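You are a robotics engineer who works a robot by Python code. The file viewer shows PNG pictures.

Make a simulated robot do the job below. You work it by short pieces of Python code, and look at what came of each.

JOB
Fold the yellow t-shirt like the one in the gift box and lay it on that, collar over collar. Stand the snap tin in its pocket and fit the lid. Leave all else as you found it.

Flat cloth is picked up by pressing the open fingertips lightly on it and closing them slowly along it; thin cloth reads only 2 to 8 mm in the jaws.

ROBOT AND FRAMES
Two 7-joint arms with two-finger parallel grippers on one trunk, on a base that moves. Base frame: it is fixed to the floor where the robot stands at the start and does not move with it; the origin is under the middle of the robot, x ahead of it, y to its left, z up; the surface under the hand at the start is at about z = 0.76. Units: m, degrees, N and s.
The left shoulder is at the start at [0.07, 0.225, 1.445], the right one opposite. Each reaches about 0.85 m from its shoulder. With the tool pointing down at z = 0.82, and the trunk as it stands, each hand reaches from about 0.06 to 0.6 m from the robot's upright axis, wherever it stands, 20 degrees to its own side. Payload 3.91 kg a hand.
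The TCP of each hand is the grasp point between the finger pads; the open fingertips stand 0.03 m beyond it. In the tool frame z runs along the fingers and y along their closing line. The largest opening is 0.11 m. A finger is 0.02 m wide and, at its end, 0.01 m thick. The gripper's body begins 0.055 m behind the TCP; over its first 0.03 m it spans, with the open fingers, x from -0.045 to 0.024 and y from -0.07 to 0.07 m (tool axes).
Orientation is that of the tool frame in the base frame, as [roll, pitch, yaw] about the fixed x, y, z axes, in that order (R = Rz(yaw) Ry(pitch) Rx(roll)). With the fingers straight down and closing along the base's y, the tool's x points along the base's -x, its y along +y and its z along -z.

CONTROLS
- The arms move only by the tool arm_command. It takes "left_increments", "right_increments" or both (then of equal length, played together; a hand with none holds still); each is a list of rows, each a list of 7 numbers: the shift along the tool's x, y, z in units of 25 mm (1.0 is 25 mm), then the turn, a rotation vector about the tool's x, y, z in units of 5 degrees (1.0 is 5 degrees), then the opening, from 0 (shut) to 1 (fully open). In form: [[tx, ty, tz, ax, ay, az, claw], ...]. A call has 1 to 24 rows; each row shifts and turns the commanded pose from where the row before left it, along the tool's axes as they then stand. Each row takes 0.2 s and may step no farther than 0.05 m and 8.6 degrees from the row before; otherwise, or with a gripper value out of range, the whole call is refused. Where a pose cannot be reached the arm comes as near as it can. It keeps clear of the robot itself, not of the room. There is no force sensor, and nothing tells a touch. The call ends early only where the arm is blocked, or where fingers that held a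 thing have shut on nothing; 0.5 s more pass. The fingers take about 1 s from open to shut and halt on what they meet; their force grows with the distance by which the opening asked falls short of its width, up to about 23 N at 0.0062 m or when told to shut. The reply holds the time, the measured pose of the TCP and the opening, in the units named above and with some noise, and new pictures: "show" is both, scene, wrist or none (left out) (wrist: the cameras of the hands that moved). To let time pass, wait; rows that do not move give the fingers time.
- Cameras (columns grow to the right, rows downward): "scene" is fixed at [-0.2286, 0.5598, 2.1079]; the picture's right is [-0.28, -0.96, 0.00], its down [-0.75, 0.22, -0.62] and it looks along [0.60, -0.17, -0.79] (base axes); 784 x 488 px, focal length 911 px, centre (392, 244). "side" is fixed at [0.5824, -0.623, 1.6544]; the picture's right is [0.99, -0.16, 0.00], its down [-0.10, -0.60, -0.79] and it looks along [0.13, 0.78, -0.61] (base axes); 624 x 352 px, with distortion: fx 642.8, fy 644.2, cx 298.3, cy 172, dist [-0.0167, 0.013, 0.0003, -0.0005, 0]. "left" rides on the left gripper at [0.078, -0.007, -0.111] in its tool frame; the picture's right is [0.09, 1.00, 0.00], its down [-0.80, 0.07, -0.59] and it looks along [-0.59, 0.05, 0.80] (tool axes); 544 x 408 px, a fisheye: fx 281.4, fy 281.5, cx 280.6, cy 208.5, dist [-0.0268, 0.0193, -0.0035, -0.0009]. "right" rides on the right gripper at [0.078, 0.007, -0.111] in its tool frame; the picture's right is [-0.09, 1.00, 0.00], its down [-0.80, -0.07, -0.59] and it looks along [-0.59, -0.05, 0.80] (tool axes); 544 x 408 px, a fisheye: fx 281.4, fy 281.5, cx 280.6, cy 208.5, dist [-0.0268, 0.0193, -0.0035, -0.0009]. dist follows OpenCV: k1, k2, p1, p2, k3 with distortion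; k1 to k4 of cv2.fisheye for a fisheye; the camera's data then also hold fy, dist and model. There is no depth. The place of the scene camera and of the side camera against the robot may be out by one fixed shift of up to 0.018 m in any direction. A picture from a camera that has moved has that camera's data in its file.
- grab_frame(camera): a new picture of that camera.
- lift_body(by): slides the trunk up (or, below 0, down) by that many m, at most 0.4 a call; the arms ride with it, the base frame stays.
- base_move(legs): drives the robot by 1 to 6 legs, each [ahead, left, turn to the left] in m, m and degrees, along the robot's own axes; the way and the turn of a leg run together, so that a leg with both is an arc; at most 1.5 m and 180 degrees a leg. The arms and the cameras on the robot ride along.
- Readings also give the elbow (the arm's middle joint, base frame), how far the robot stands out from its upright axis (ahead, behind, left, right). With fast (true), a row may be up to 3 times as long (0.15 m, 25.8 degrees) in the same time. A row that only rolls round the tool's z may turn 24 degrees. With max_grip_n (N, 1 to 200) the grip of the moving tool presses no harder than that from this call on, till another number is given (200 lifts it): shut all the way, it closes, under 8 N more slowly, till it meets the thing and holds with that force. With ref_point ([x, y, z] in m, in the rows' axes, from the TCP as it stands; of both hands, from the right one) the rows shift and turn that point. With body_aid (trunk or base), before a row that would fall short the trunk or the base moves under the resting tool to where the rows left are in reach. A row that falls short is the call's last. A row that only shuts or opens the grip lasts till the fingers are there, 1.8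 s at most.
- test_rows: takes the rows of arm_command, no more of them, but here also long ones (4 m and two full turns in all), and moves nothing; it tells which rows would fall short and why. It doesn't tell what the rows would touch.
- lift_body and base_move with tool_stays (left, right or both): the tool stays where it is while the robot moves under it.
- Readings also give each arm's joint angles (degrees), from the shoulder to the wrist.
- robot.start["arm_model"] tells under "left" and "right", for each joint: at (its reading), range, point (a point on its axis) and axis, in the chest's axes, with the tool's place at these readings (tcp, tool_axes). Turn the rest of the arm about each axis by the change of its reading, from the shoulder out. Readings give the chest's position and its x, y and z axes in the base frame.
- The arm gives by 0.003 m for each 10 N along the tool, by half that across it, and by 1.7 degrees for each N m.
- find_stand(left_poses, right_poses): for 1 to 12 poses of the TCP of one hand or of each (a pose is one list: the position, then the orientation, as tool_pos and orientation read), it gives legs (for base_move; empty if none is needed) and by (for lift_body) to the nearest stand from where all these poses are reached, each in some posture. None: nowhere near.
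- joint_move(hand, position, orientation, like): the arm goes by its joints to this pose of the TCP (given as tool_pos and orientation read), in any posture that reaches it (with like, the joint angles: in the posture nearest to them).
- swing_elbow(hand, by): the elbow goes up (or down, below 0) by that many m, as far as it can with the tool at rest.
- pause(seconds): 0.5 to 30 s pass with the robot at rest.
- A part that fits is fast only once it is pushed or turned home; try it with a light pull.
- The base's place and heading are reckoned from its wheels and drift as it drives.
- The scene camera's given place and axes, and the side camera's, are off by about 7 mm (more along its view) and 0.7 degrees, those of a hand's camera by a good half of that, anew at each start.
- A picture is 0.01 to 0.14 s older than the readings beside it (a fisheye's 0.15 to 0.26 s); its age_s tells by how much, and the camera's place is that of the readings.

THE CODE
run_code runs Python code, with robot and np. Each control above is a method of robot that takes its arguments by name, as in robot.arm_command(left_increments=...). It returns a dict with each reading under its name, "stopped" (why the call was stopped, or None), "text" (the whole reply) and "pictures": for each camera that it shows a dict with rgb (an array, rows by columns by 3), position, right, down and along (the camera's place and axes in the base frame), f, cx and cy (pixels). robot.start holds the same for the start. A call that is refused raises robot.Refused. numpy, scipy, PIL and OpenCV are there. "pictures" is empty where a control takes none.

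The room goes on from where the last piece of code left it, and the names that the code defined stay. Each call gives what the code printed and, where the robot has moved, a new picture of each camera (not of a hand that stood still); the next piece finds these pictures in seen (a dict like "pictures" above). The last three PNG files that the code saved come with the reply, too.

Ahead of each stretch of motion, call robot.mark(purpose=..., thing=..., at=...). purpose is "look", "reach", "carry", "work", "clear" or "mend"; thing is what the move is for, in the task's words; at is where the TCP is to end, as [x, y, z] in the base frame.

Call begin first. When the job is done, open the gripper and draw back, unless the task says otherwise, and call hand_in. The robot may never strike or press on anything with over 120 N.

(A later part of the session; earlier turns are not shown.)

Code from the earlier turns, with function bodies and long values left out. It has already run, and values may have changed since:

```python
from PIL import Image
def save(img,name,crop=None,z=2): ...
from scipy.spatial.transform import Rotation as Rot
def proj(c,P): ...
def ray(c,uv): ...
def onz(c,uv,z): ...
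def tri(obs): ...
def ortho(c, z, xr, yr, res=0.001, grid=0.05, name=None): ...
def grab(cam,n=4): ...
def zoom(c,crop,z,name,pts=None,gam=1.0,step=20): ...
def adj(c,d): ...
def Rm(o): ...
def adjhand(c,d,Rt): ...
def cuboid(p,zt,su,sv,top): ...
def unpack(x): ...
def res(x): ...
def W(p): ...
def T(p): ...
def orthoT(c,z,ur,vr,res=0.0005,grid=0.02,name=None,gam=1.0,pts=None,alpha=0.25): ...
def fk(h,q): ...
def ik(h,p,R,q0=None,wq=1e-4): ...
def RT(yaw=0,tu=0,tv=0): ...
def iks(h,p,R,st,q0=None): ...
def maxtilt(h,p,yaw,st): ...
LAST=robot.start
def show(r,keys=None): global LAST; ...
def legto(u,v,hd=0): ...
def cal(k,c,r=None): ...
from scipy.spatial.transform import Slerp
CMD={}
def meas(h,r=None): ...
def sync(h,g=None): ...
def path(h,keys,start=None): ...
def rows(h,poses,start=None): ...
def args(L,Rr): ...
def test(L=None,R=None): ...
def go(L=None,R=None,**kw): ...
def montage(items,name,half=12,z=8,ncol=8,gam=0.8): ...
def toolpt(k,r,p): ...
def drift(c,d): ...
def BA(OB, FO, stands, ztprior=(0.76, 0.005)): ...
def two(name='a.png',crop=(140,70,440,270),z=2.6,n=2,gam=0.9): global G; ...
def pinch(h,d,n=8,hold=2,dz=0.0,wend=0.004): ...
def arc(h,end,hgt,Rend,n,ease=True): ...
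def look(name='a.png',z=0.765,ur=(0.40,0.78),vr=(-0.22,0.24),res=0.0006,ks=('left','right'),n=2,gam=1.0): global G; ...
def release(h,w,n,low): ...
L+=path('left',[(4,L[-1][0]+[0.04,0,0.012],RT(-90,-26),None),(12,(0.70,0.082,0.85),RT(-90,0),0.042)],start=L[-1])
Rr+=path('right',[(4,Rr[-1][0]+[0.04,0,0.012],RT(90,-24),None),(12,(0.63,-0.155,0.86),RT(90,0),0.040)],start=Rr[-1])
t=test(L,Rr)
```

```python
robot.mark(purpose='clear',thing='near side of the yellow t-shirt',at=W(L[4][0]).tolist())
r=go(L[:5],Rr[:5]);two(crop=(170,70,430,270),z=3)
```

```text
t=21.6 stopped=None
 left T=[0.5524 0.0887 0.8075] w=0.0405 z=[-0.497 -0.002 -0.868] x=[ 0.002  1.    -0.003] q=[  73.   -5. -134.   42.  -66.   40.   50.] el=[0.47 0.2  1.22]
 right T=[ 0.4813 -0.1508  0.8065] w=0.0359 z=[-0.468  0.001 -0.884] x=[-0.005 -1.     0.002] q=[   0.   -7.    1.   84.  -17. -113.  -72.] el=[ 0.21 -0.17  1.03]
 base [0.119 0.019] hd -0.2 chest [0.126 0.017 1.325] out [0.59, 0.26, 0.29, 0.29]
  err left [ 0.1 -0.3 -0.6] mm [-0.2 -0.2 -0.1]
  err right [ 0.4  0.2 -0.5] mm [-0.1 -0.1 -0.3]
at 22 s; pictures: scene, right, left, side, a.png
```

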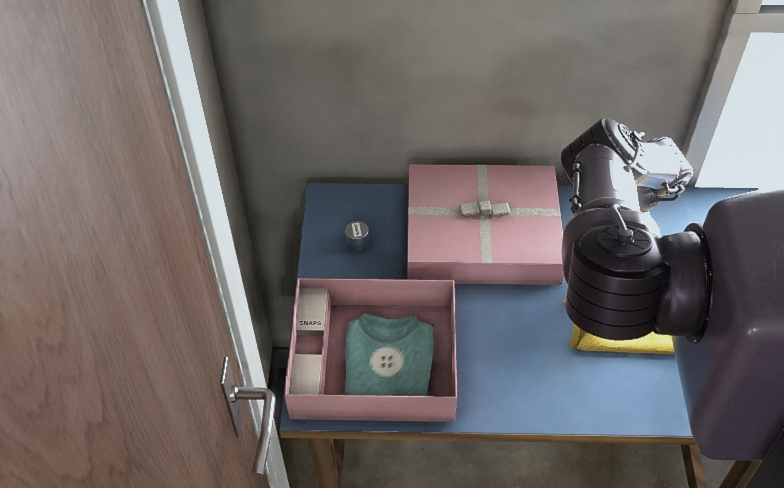

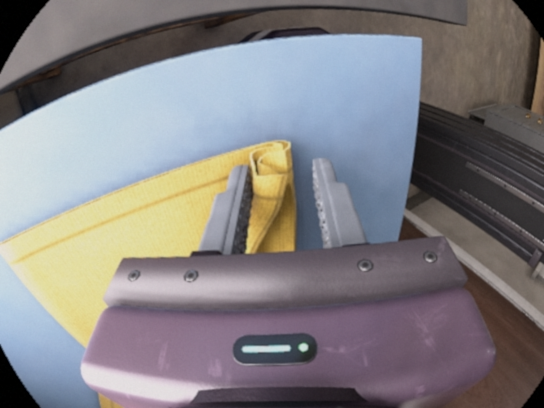

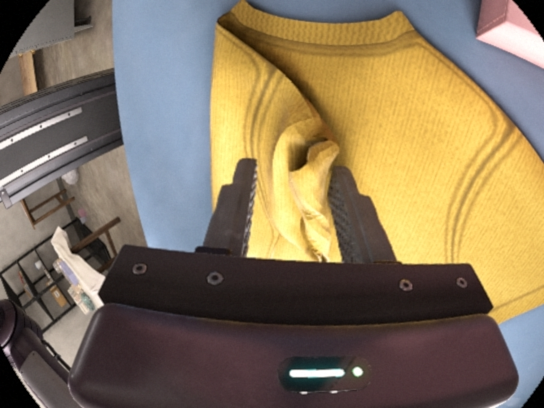

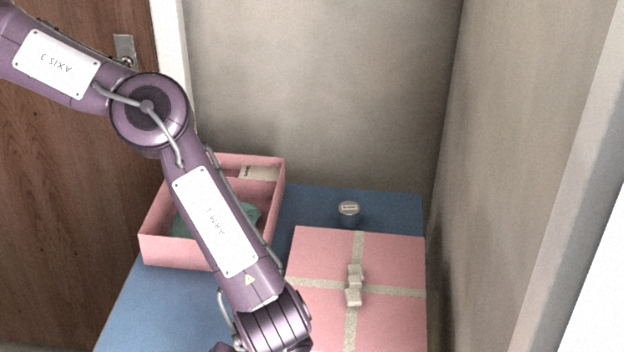

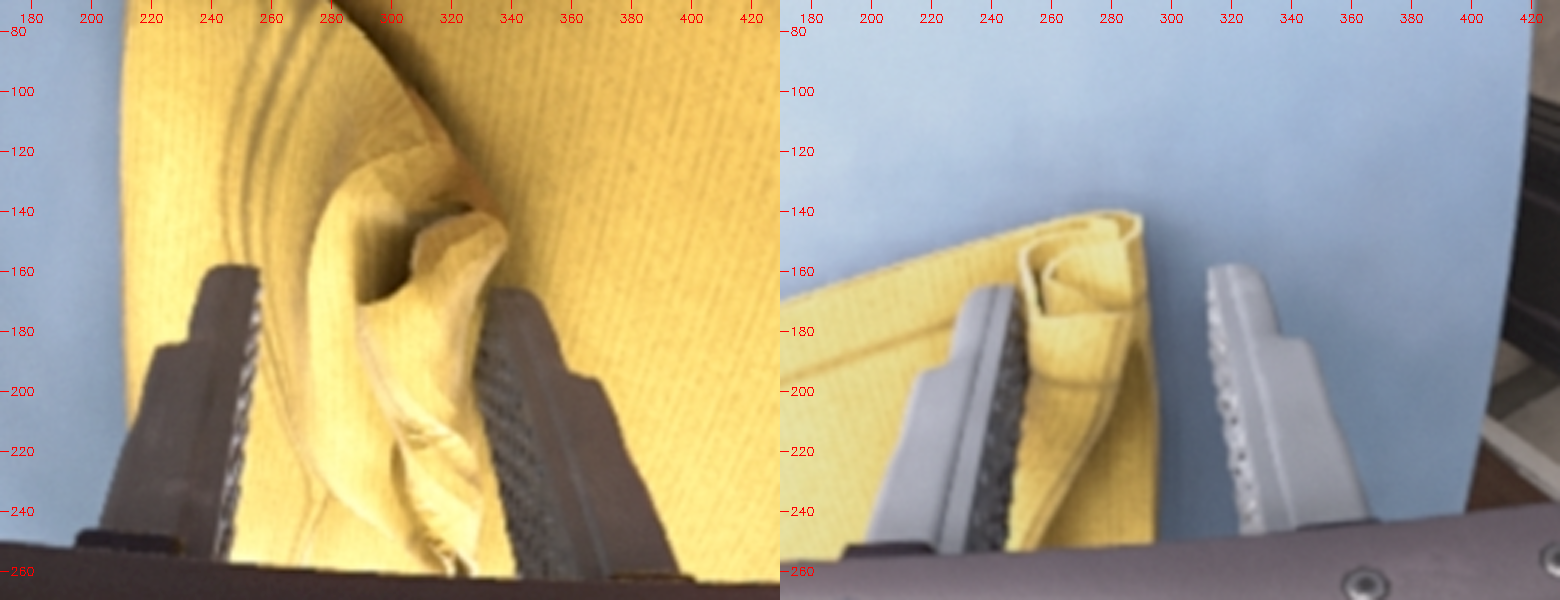

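```python
L=path('left',[(6,CMD['left'][0]+[0.075,0,0.0],RT(-90,-24),None),(13,(0.695,0.082,0.86),RT(-90,0),0.042)])
Rr=path('right',[(6,CMD['right'][0]+[0.065,0,0.0],RT(90,-22),None),(13,(0.63,-0.155,0.87),RT(90,0),0.040)])
t=test(L,Rr)
if 'every row' in t['text']:
    robot.mark(purpose='reach',thing='yellow t-shirt, far sleeve and hem corner',at=W(L[-1][0]).tolist())
    r=go(L,Rr);look()
```

```text
left_increments 13 max step 0.017 m 3.4 deg
right_increments 13 max step 0.020 m 3.1 deg
left hand would fall short: row 5, 6 (row 5: joint 3 at its end (1 is at the shoulder); short by 0.016 m and 1.0 degrees; another posture of the arm reaches the last pose; with body_aid the robot looks for a place from which the rows are in reach)
at 22 s; pictures: scene, side
```

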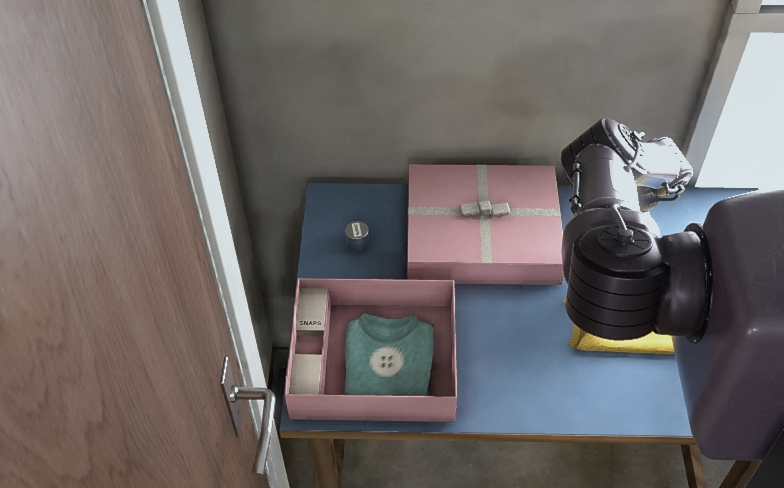

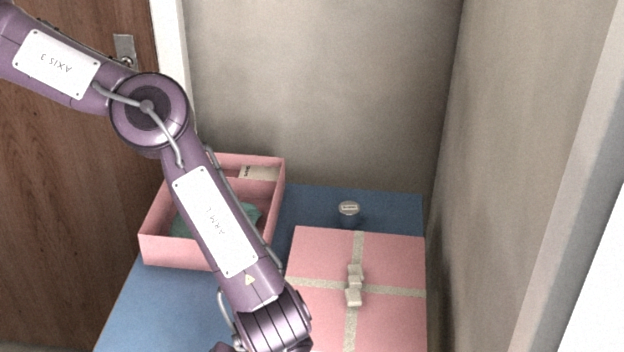

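```python
L=path('left',[(6,CMD['left'][0]+[0.07,0,0.003],RT(-90,-12),None),(13,(0.695,0.082,0.86),RT(-90,0),0.042)])
t=test(L,Rr)
if 'every row' in t['text']:
    robot.mark(purpose='reach',thing='yellow t-shirt, far sleeve and hem corner',at=W(L[-1][0]).tolist())
    r=go(L,Rr);look()
```

```text
left_increments 13 max step 0.017 m 3.0 deg
right_increments 13 max step 0.020 m 3.1 deg
every row is in reach
t=24.8 stopped=None
 left T=[0.6946 0.0822 0.8604] w=0.0405 z=[ 0.002 -0.002 -1.   ] x=[ 0.     1.    -0.002] q=[  81.    1. -123.   48.  -58.   14.   54.] el=[0.48 0.23 1.27]
 right T=[ 0.6306 -0.1551  0.8697] w=0.0389 z=[-0.003 -0.003 -1.   ] x=[-0.002 -1.     0.003] q=[ 12.  -3.  -2.  85. -18. -98. -69.] el=[ 0.27 -0.19  1.03]
 base [0.119 0.019] hd -0.2 chest [0.127 0.017 1.324] out [0.63, 0.26, 0.3, 0.28]
  err left [-0.4  0.2  0.4] mm [-0.1 -0.1  0. ]
  err right [ 0.6 -0.1 -0.3] mm [-0.2  0.2 -0.1]
at 25 s; pictures: scene, right, left, side, a.png
```

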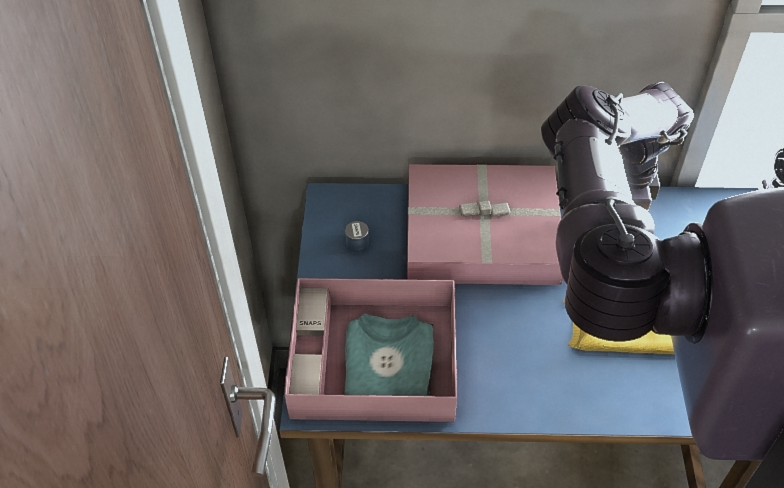

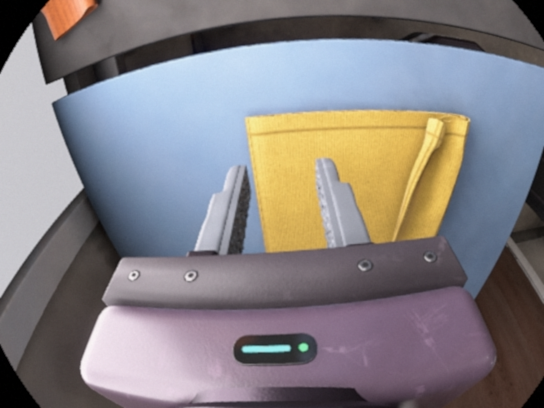

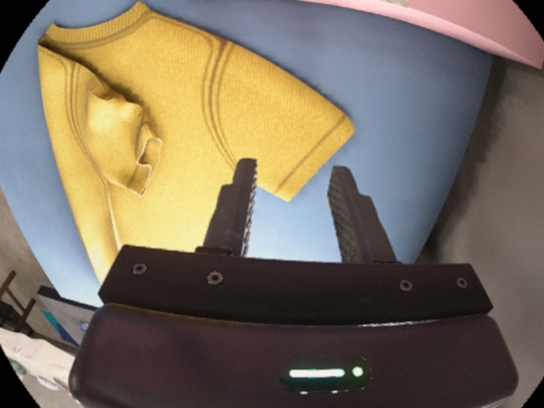

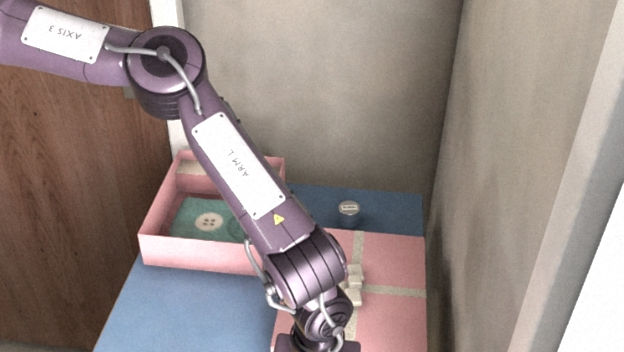

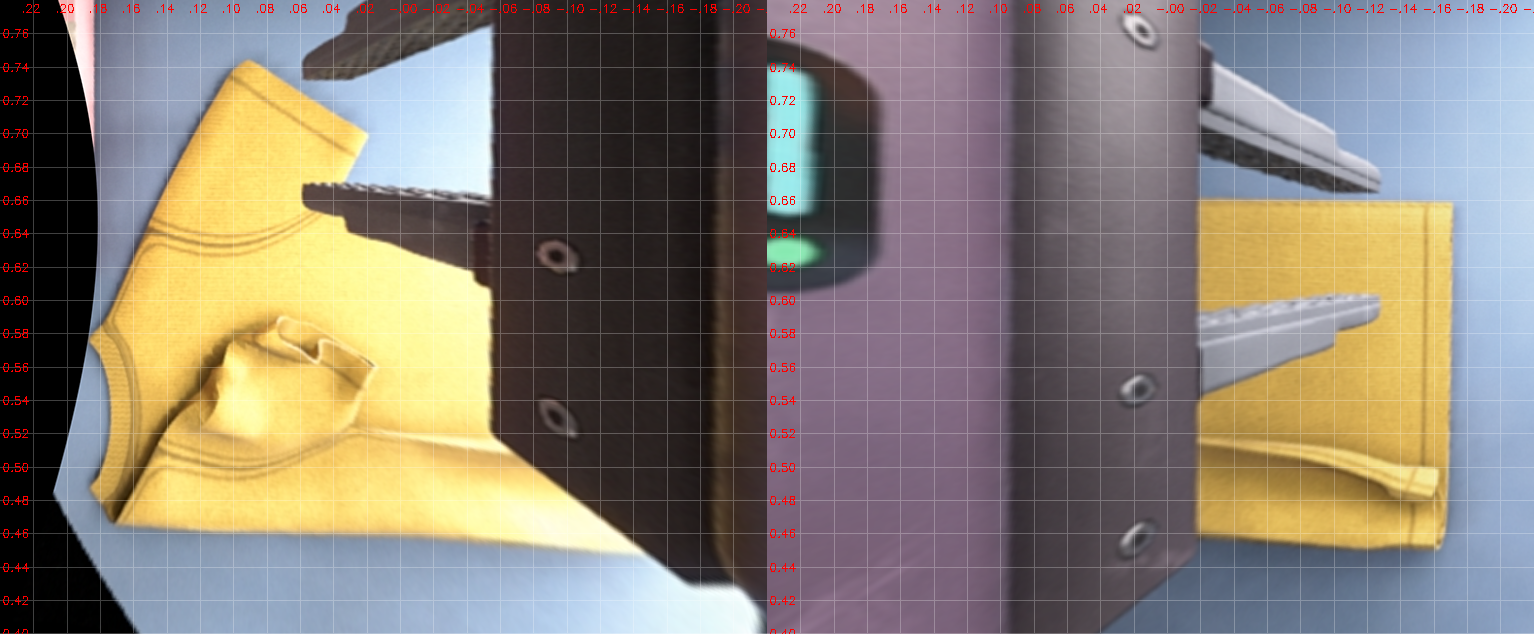

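```python
G={k:cal(k,grab(k,5)) for k in('left','right')}
zoom(G['left'],(20,0,240,250),5,'a.png',gam=1.3)
zoom(G['right'],(360,90,500,250),7,'b.png',gam=1.2)
```

```text
at 25 s; pictures: a.png, b.png
```

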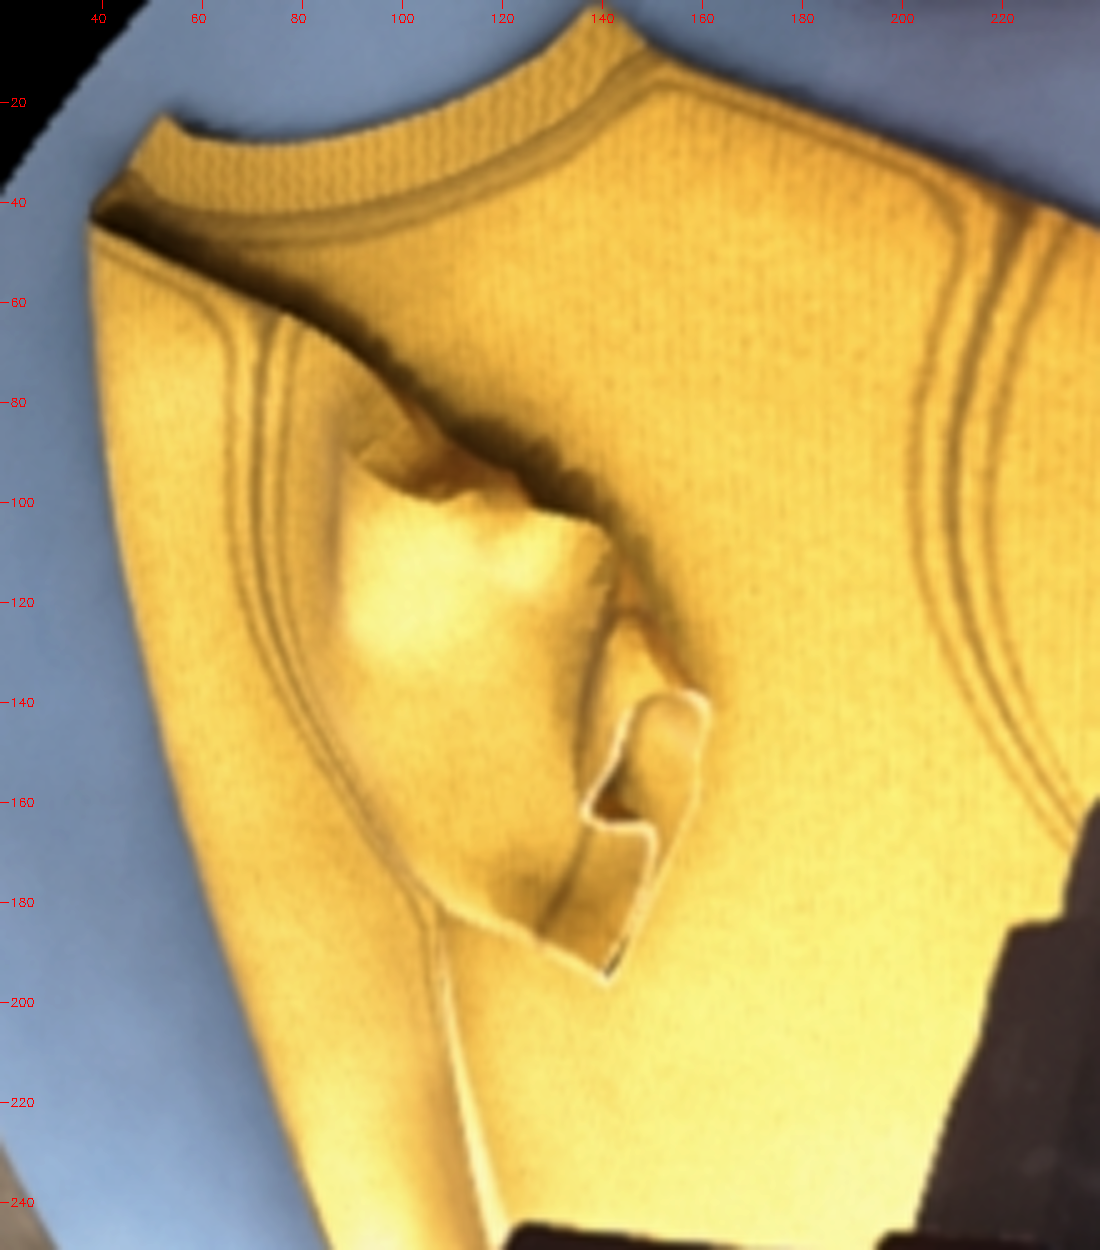

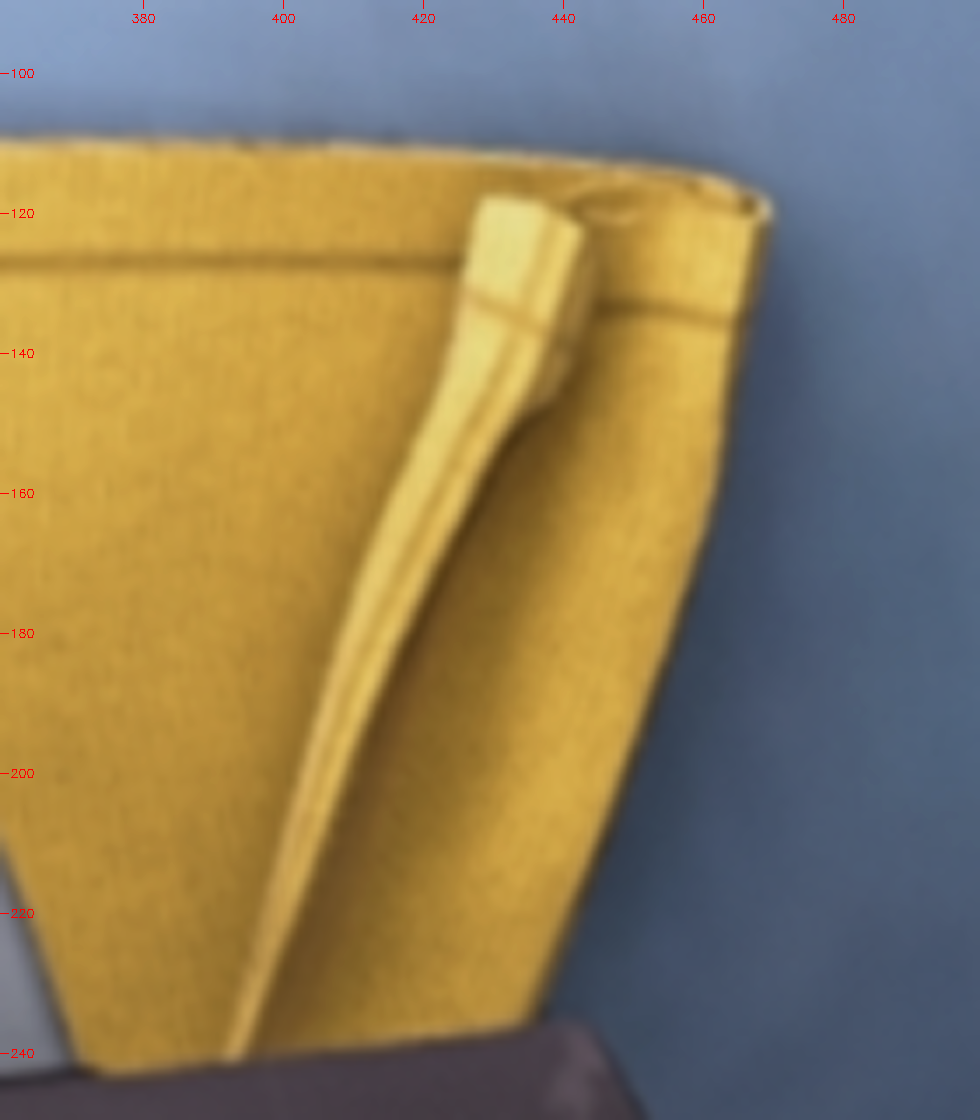

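```python
L=path('left',[(6,(0.53,0.092,0.845),None,0.002),(9,(0.503,0.095,0.803),None,None),(14,(0.555,0.092,0.7985),None,None),(17,(0.580,0.086,0.7955),None,None),(20,(0.60,0.086,0.83),None,None)])
Rr=path('right',[(6,(0.485,-0.15,0.845),None,0.002),(9,(0.470,-0.15,0.805),None,None),(14,(0.494,-0.15,0.799),None,None),(17,(0.503,-0.15,0.7945),None,None),(20,(0.525,-0.15,0.83),None,None)])
L+=path('left',[(4,(0.66,0.086,0.86),None,0.03)],start=L[-1]);Rr+=path('right',[(4,(0.60,-0.153,0.86),None,0.03)],start=Rr[-1])
t=test(L,Rr)
```

```text
left_increments 24 max step 0.038 m 0.0 deg
right_increments 24 max step 0.034 m 0.0 deg
every row is in reach
at 25 s; pictures: scene, side
```

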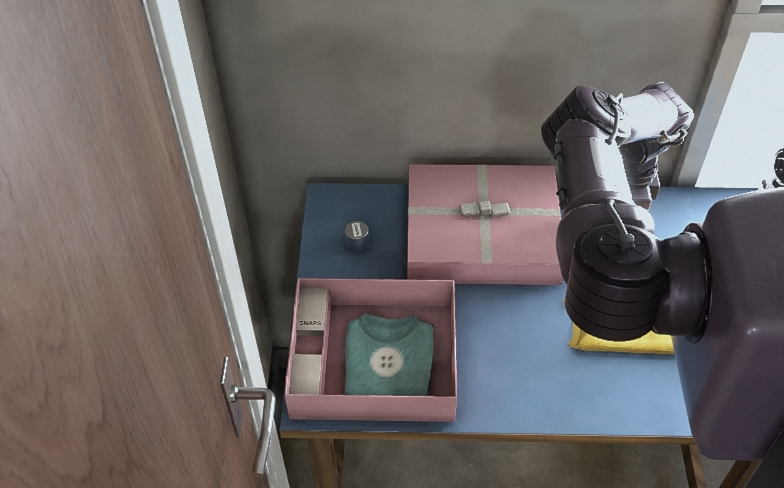

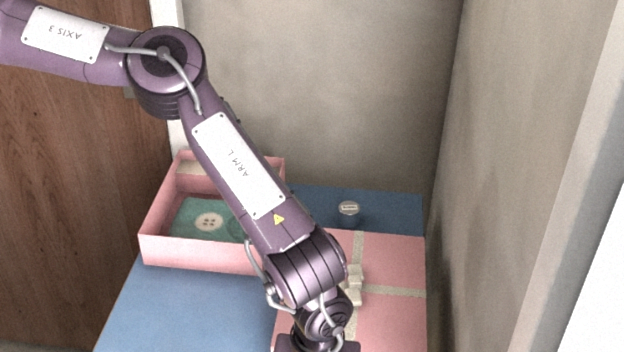

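```python
robot.mark(purpose='work',thing='smooth the near flap and sleeve of the yellow t-shirt',at=W(L[16][0]).tolist())
r=go(L[:17],Rr[:17]);two(crop=(140,30,440,270))
```

```text
t=29.1 stopped=None
 left T=[0.5802 0.0862 0.7952] w=0.0000 z=[-0.003 -0.002 -1.   ] x=[-0.002  1.    -0.002] q=[  75.   11. -123.   72.  -52.   -4.   64.] el=[0.47 0.29 1.24]
 right T=[ 0.5024 -0.1498  0.7951] w=0.0000 z=[ 0.002 -0.002 -1.   ] x=[-0.002 -1.     0.002] q=[-12.   3.  -8.  98. -15. -86. -66.] el=[ 0.15 -0.22  1.03]
 base [0.119 0.019] hd -0.2 chest [0.124 0.017 1.325] out [0.52, 0.26, 0.35, 0.29]
  err left [ 0.2  0.2 -0.3] mm [-0.1  0.2  0.1]
  err right [-0.6  0.2  0.6] mm [-0.1 -0.1 -0.1]
at 29 s; pictures: scene, right, left, side, a.png
```

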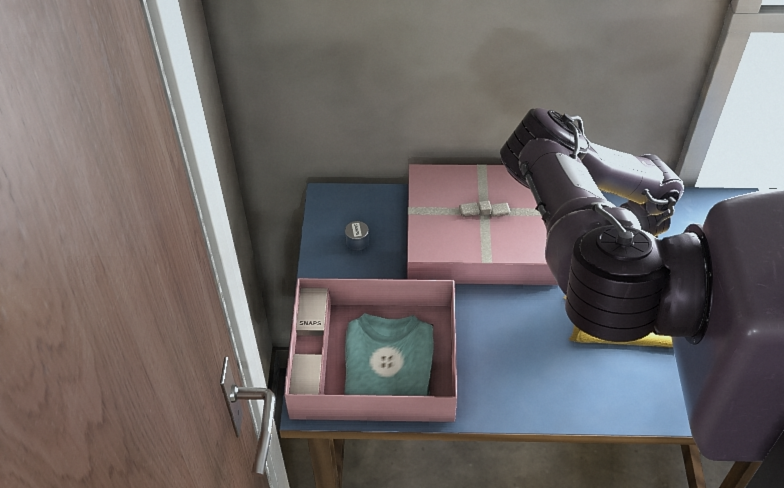

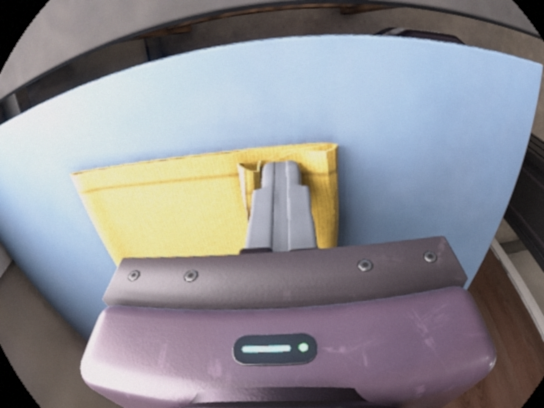

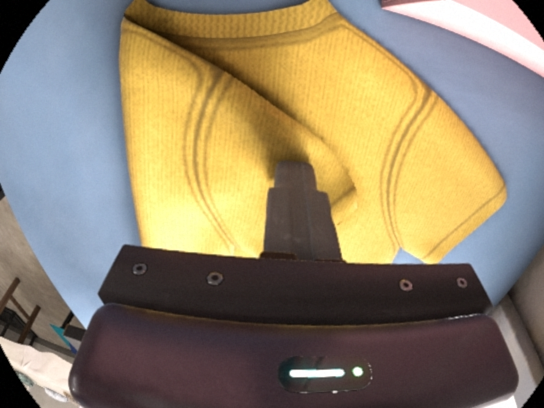

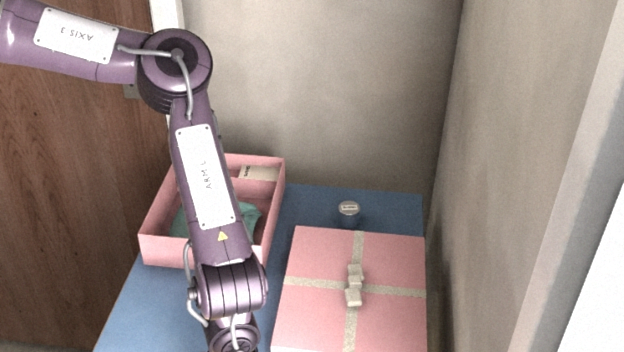

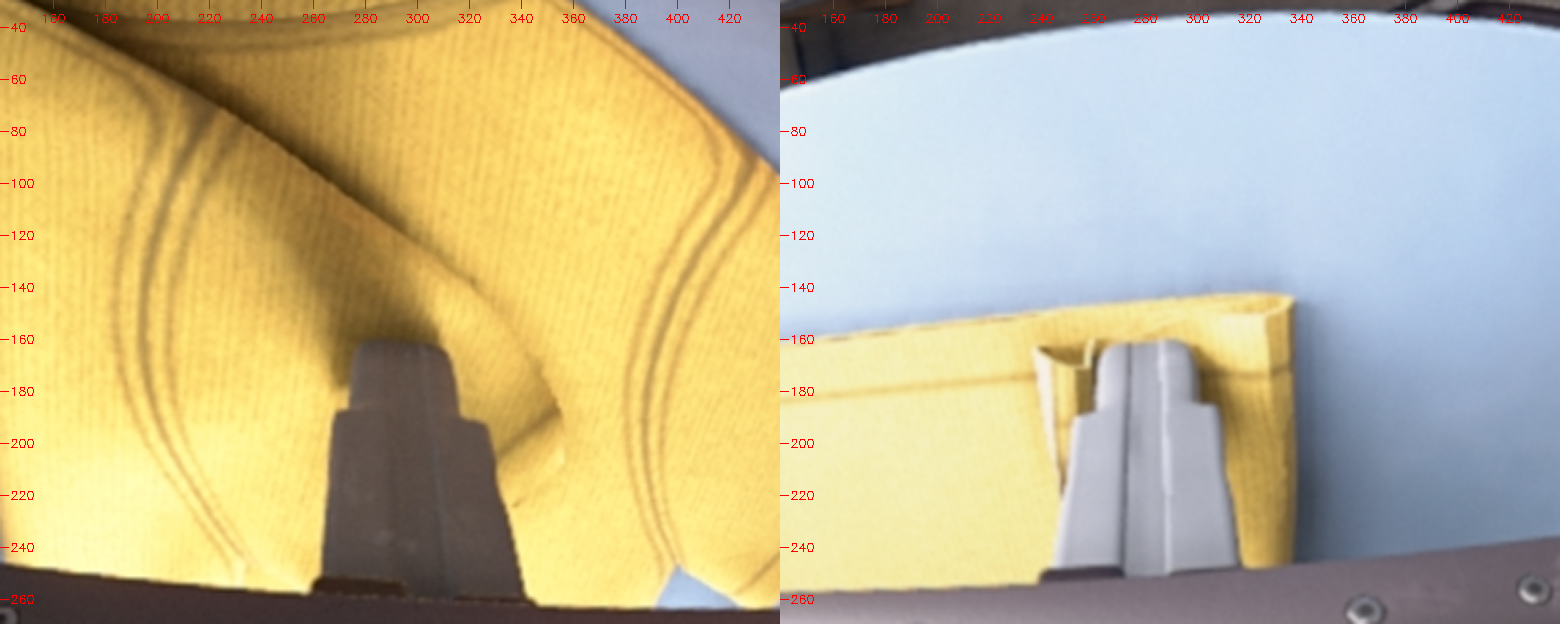

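```python
L=path('left',[(4,(0.583,0.086,0.815),None,None),(7,(0.62,0.086,0.845),None,0.015),(12,(0.71,0.086,0.86),None,0.042)])
Rr=path('right',[(5,(0.530,-0.15,0.7962),None,None),(8,(0.555,-0.15,0.825),None,0.005),(12,(0.635,-0.153,0.86),None,0.04)])
robot.mark(purpose='reach',thing='yellow t-shirt, far sleeve and hem corner',at=W(L[-1][0]).tolist())
r=go(L,Rr);look()
```

```text
t=32.7 stopped=None
 left T=[0.7105 0.0864 0.8604] w=0.0419 z=[-0.    -0.003 -1.   ] x=[ 0.     1.    -0.003] q=[  79.   -1. -124.   40.  -59.   17.   50.] el=[0.48 0.22 1.26]
 right T=[ 0.6353 -0.1535  0.8597] w=0.0400 z=[ 0.003  0.002 -1.   ] x=[-0.002 -1.    -0.002] q=[ 12.  -2.  -3.  83. -17. -95. -70.] el=[ 0.27 -0.19  1.04]
 base [0.119 0.019] hd -0.2 chest [0.127 0.017 1.325] out [0.65, 0.26, 0.29, 0.28]
  err left [0.5 0.4 0.4] mm [-0.2  0.  -0. ]
  err right [ 0.3 -0.5 -0.3] mm [ 0.1 -0.2 -0.1]
at 33 s; pictures: scene, right, left, side, a.png
```

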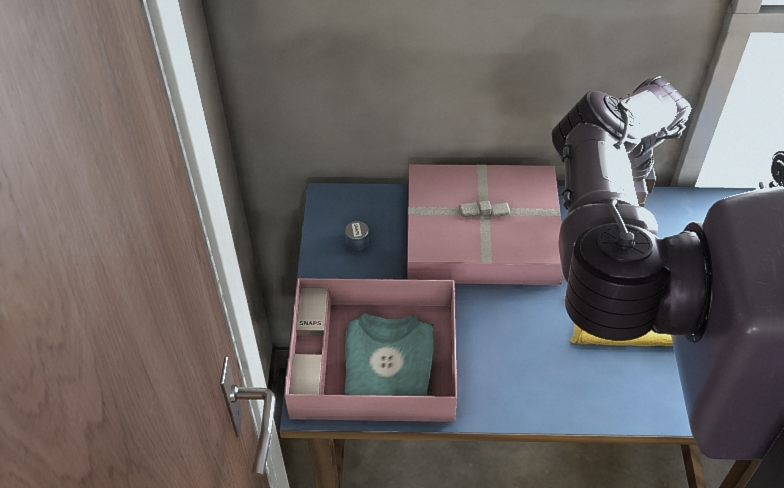

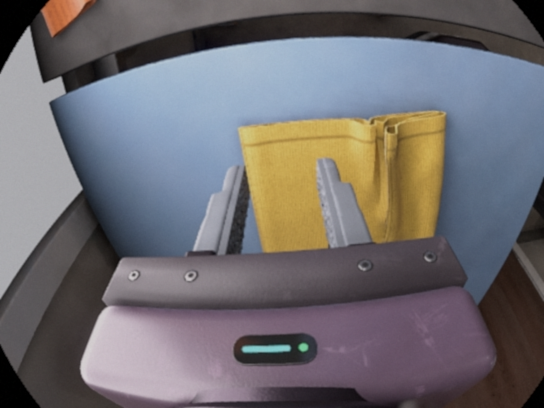

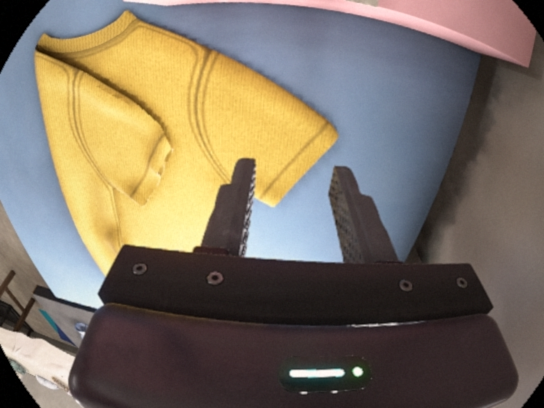

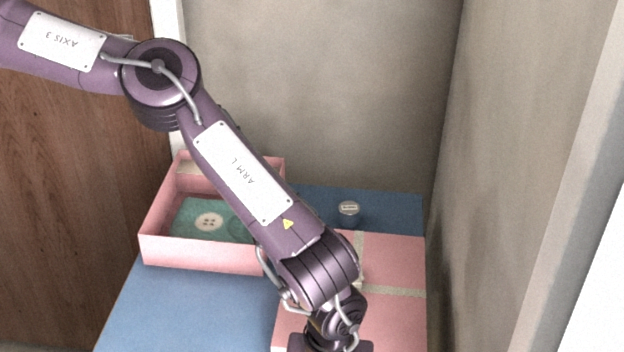

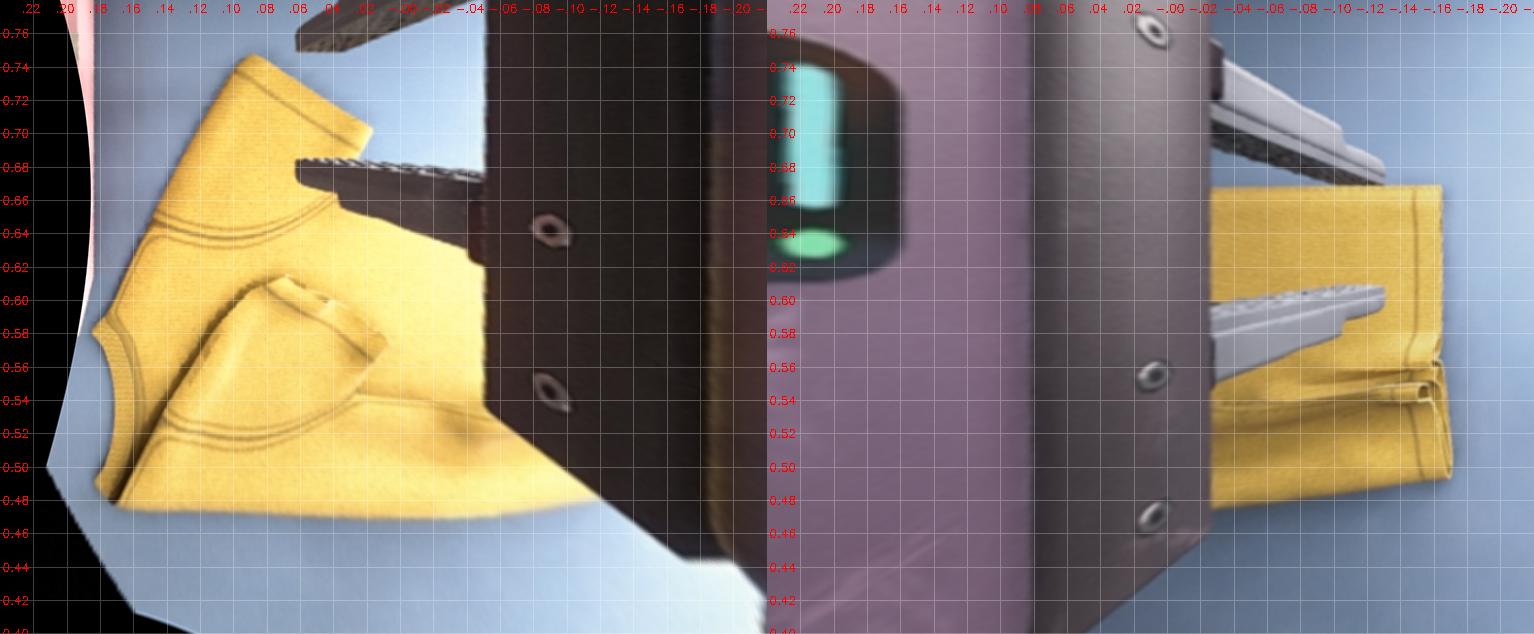

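```python
G={k:cal(k,grab(k,5)) for k in('left','right')}
zoom(G['left'],(20,0,240,280),4.5,'a.png',gam=1.5)
zoom(G['right'],(330,95,470,255),8,'b.png',gam=1.2)
```

```text
at 33 s; pictures: a.png, b.png
```

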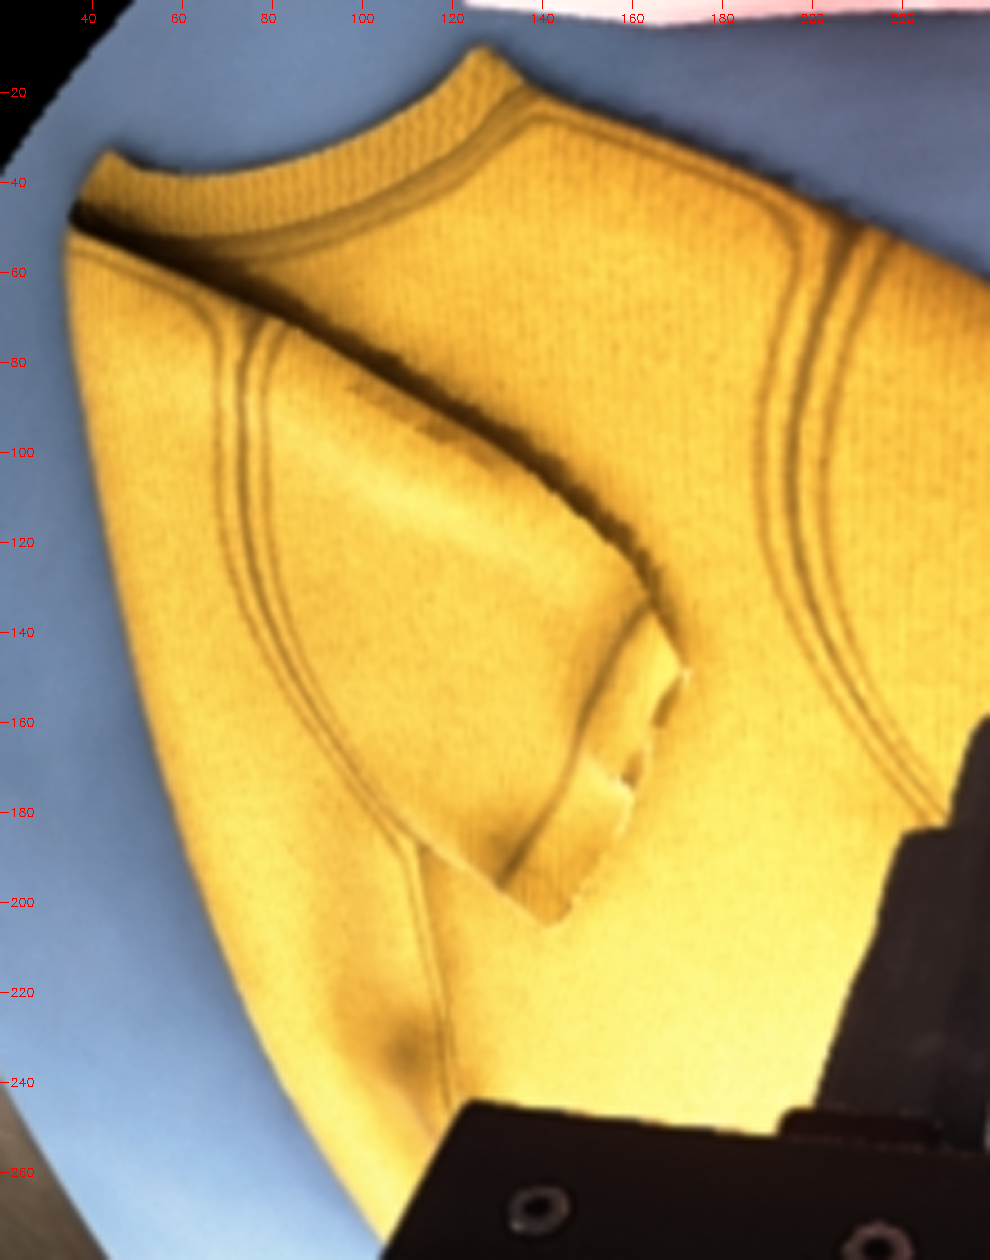

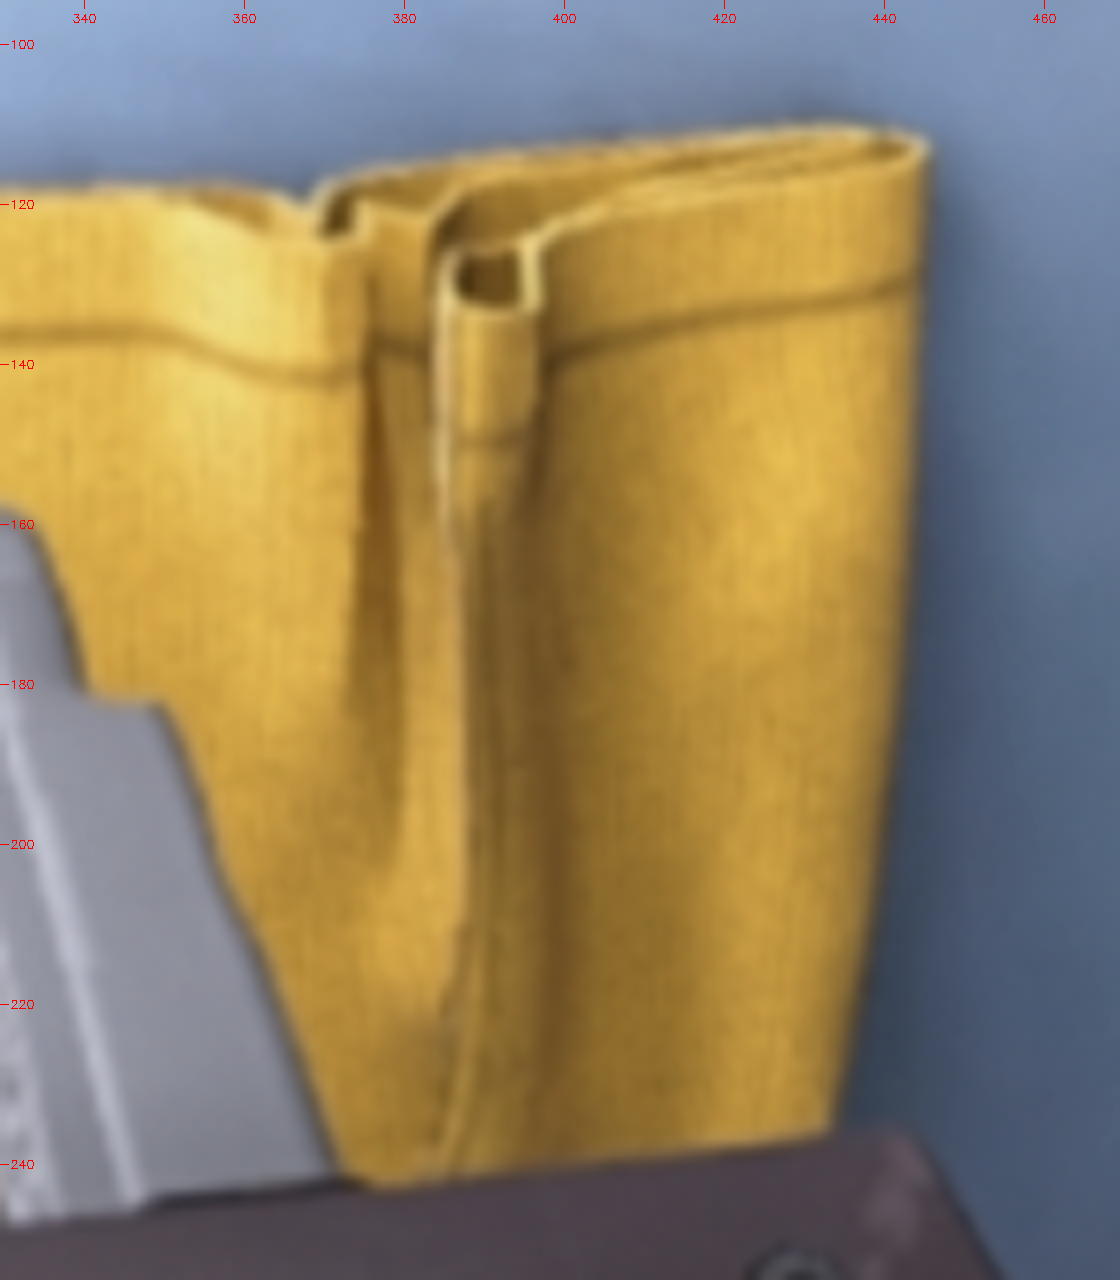

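```python
Rt=RT(90,0.7)
Rr=path('right',[(5,(0.535,-0.152,0.835),Rt,0.0),(8,(0.521,-0.152,0.802),None,0.0),(10,(0.521,-0.152,0.7935),None,None)])
p=Rr[-1][0]
Rr+=[(p+np.array([0.022*i/10,0,0]),Rt,0.078*i/10) for i in range(1,11)];Rr+=[Rr[-1]]
robot.mark(purpose='mend',thing='rucked hem of the yellow t-shirt',at=W(Rr[-1][0]).tolist())
r=go(None,Rr)
G={'right':cal('right',grab('right',3))};zoom(G['right'],(60,90,460,270),3.8,'a.png',gam=1.3)
```

```text
t=37.0 stopped=None
 left T=[0.71   0.0863 0.8603] w=0.0419 z=[-0.    -0.003 -1.   ] x=[ 0.     1.    -0.003] q=[  79.   -2. -124.   40.  -59.   17.   50.] el=[0.48 0.22 1.26]
 right T=[ 0.5428 -0.1521  0.7945] w=0.0782 z=[ 0.019  0.004 -1.   ] x=[ 0.002 -1.    -0.003] q=[ -5.   2.  -6.  92. -18. -86. -66.] el=[ 0.19 -0.21  1.02]
 base [0.119 0.019] hd -0.2 chest [0.125 0.017 1.325] out [0.64, 0.26, 0.29, 0.28]
  err right [-0.2 -0.1  1. ] mm [ 0.2 -0.4  0.1]
at 37 s; pictures: scene, right, side, a.png
```

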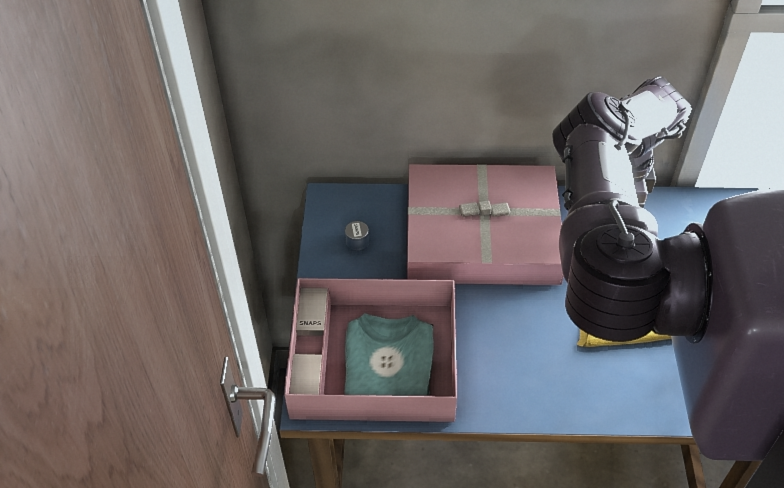

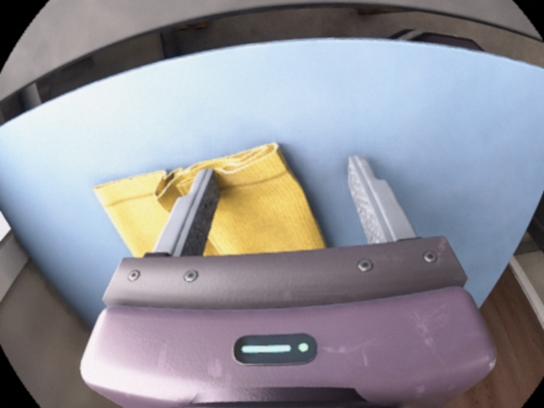

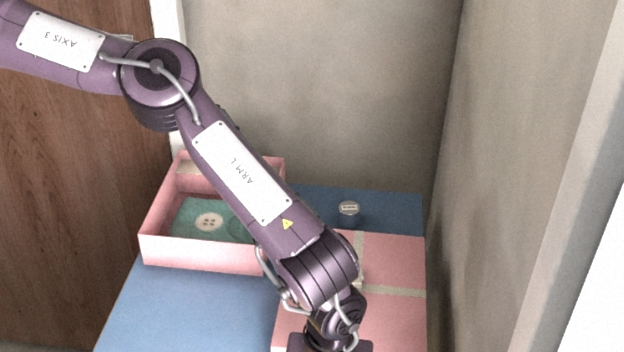

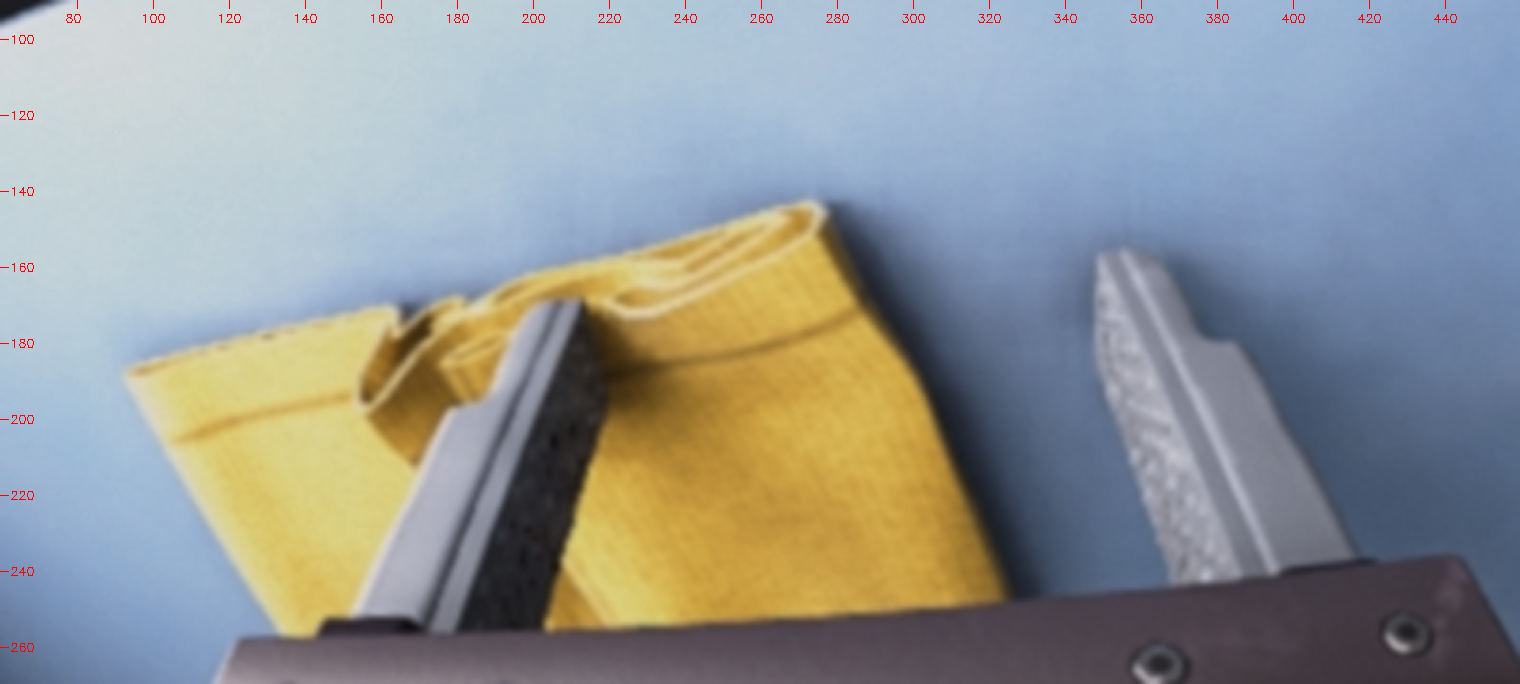

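```python
look(gam=1.3)
```

```text
at 37 s; pictures: a.png
```

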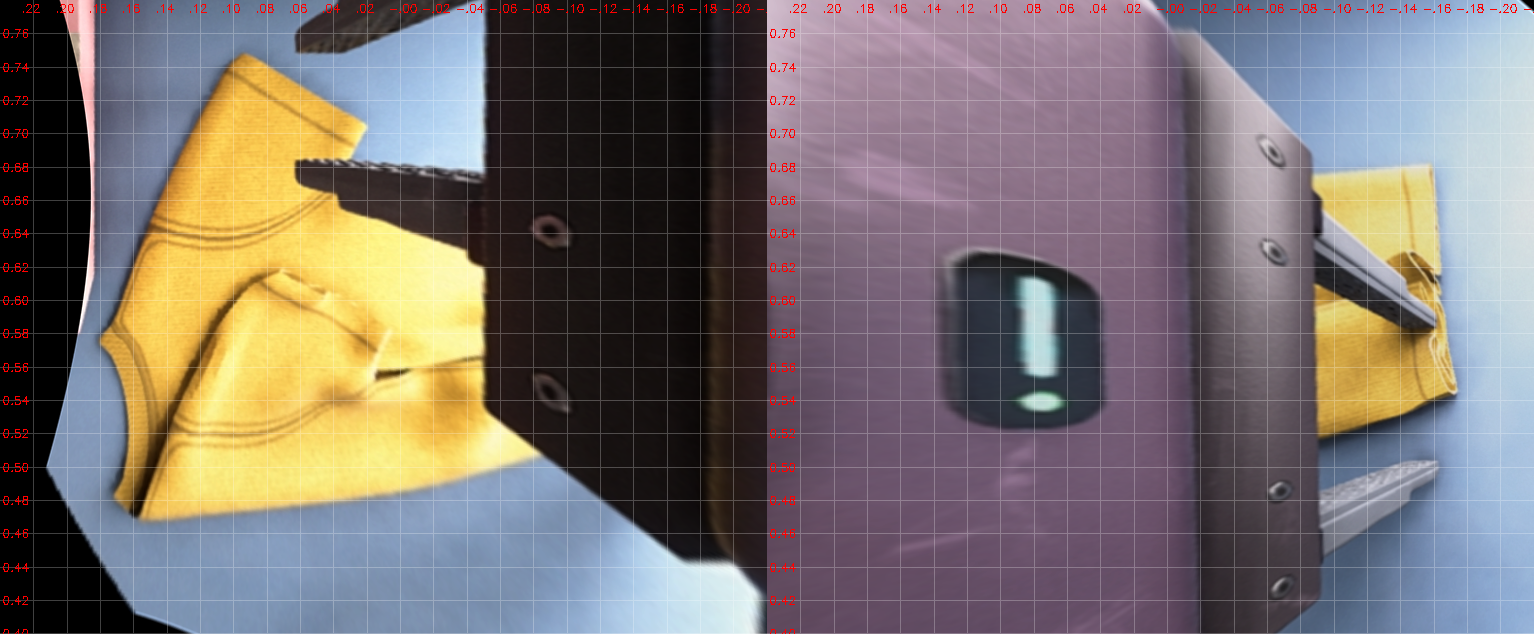

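```python
p=CMD['right'][0]
Rr=path('right',[(10,p+[-0.076,0.003,-0.0005],None,None)])
robot.mark(purpose='mend',thing='rucked hem of the yellow t-shirt',at=W(Rr[-1][0]).tolist())
r=go(None,Rr);look(gam=1.3)
zoom(G['right'],(20,90,420,270),3.8,'b.png',gam=1.3)
```

```text
t=39.4 stopped=None
 left T=[0.71   0.0863 0.8603] w=0.0419 z=[-0.    -0.003 -1.   ] x=[ 0.     1.    -0.003] q=[  79.   -2. -124.   40.  -59.   17.   50.] el=[0.48 0.22 1.26]
 right T=[ 0.4678 -0.1495  0.7936] w=0.0789 z=[ 0.021  0.002 -1.   ] x=[ 0.002 -1.    -0.002] q=[-18.   5.  -9. 104. -18. -84. -62.] el=[ 0.12 -0.23  1.03]
 base [0.119 0.019] hd -0.2 chest [0.125 0.017 1.325] out [0.64, 0.26, 0.29, 0.3]
  err right [ 0.8 -0.5  0.6] mm [ 0.1 -0.5  0.1]
at 39 s; pictures: scene, right, side, a.png, b.png
```

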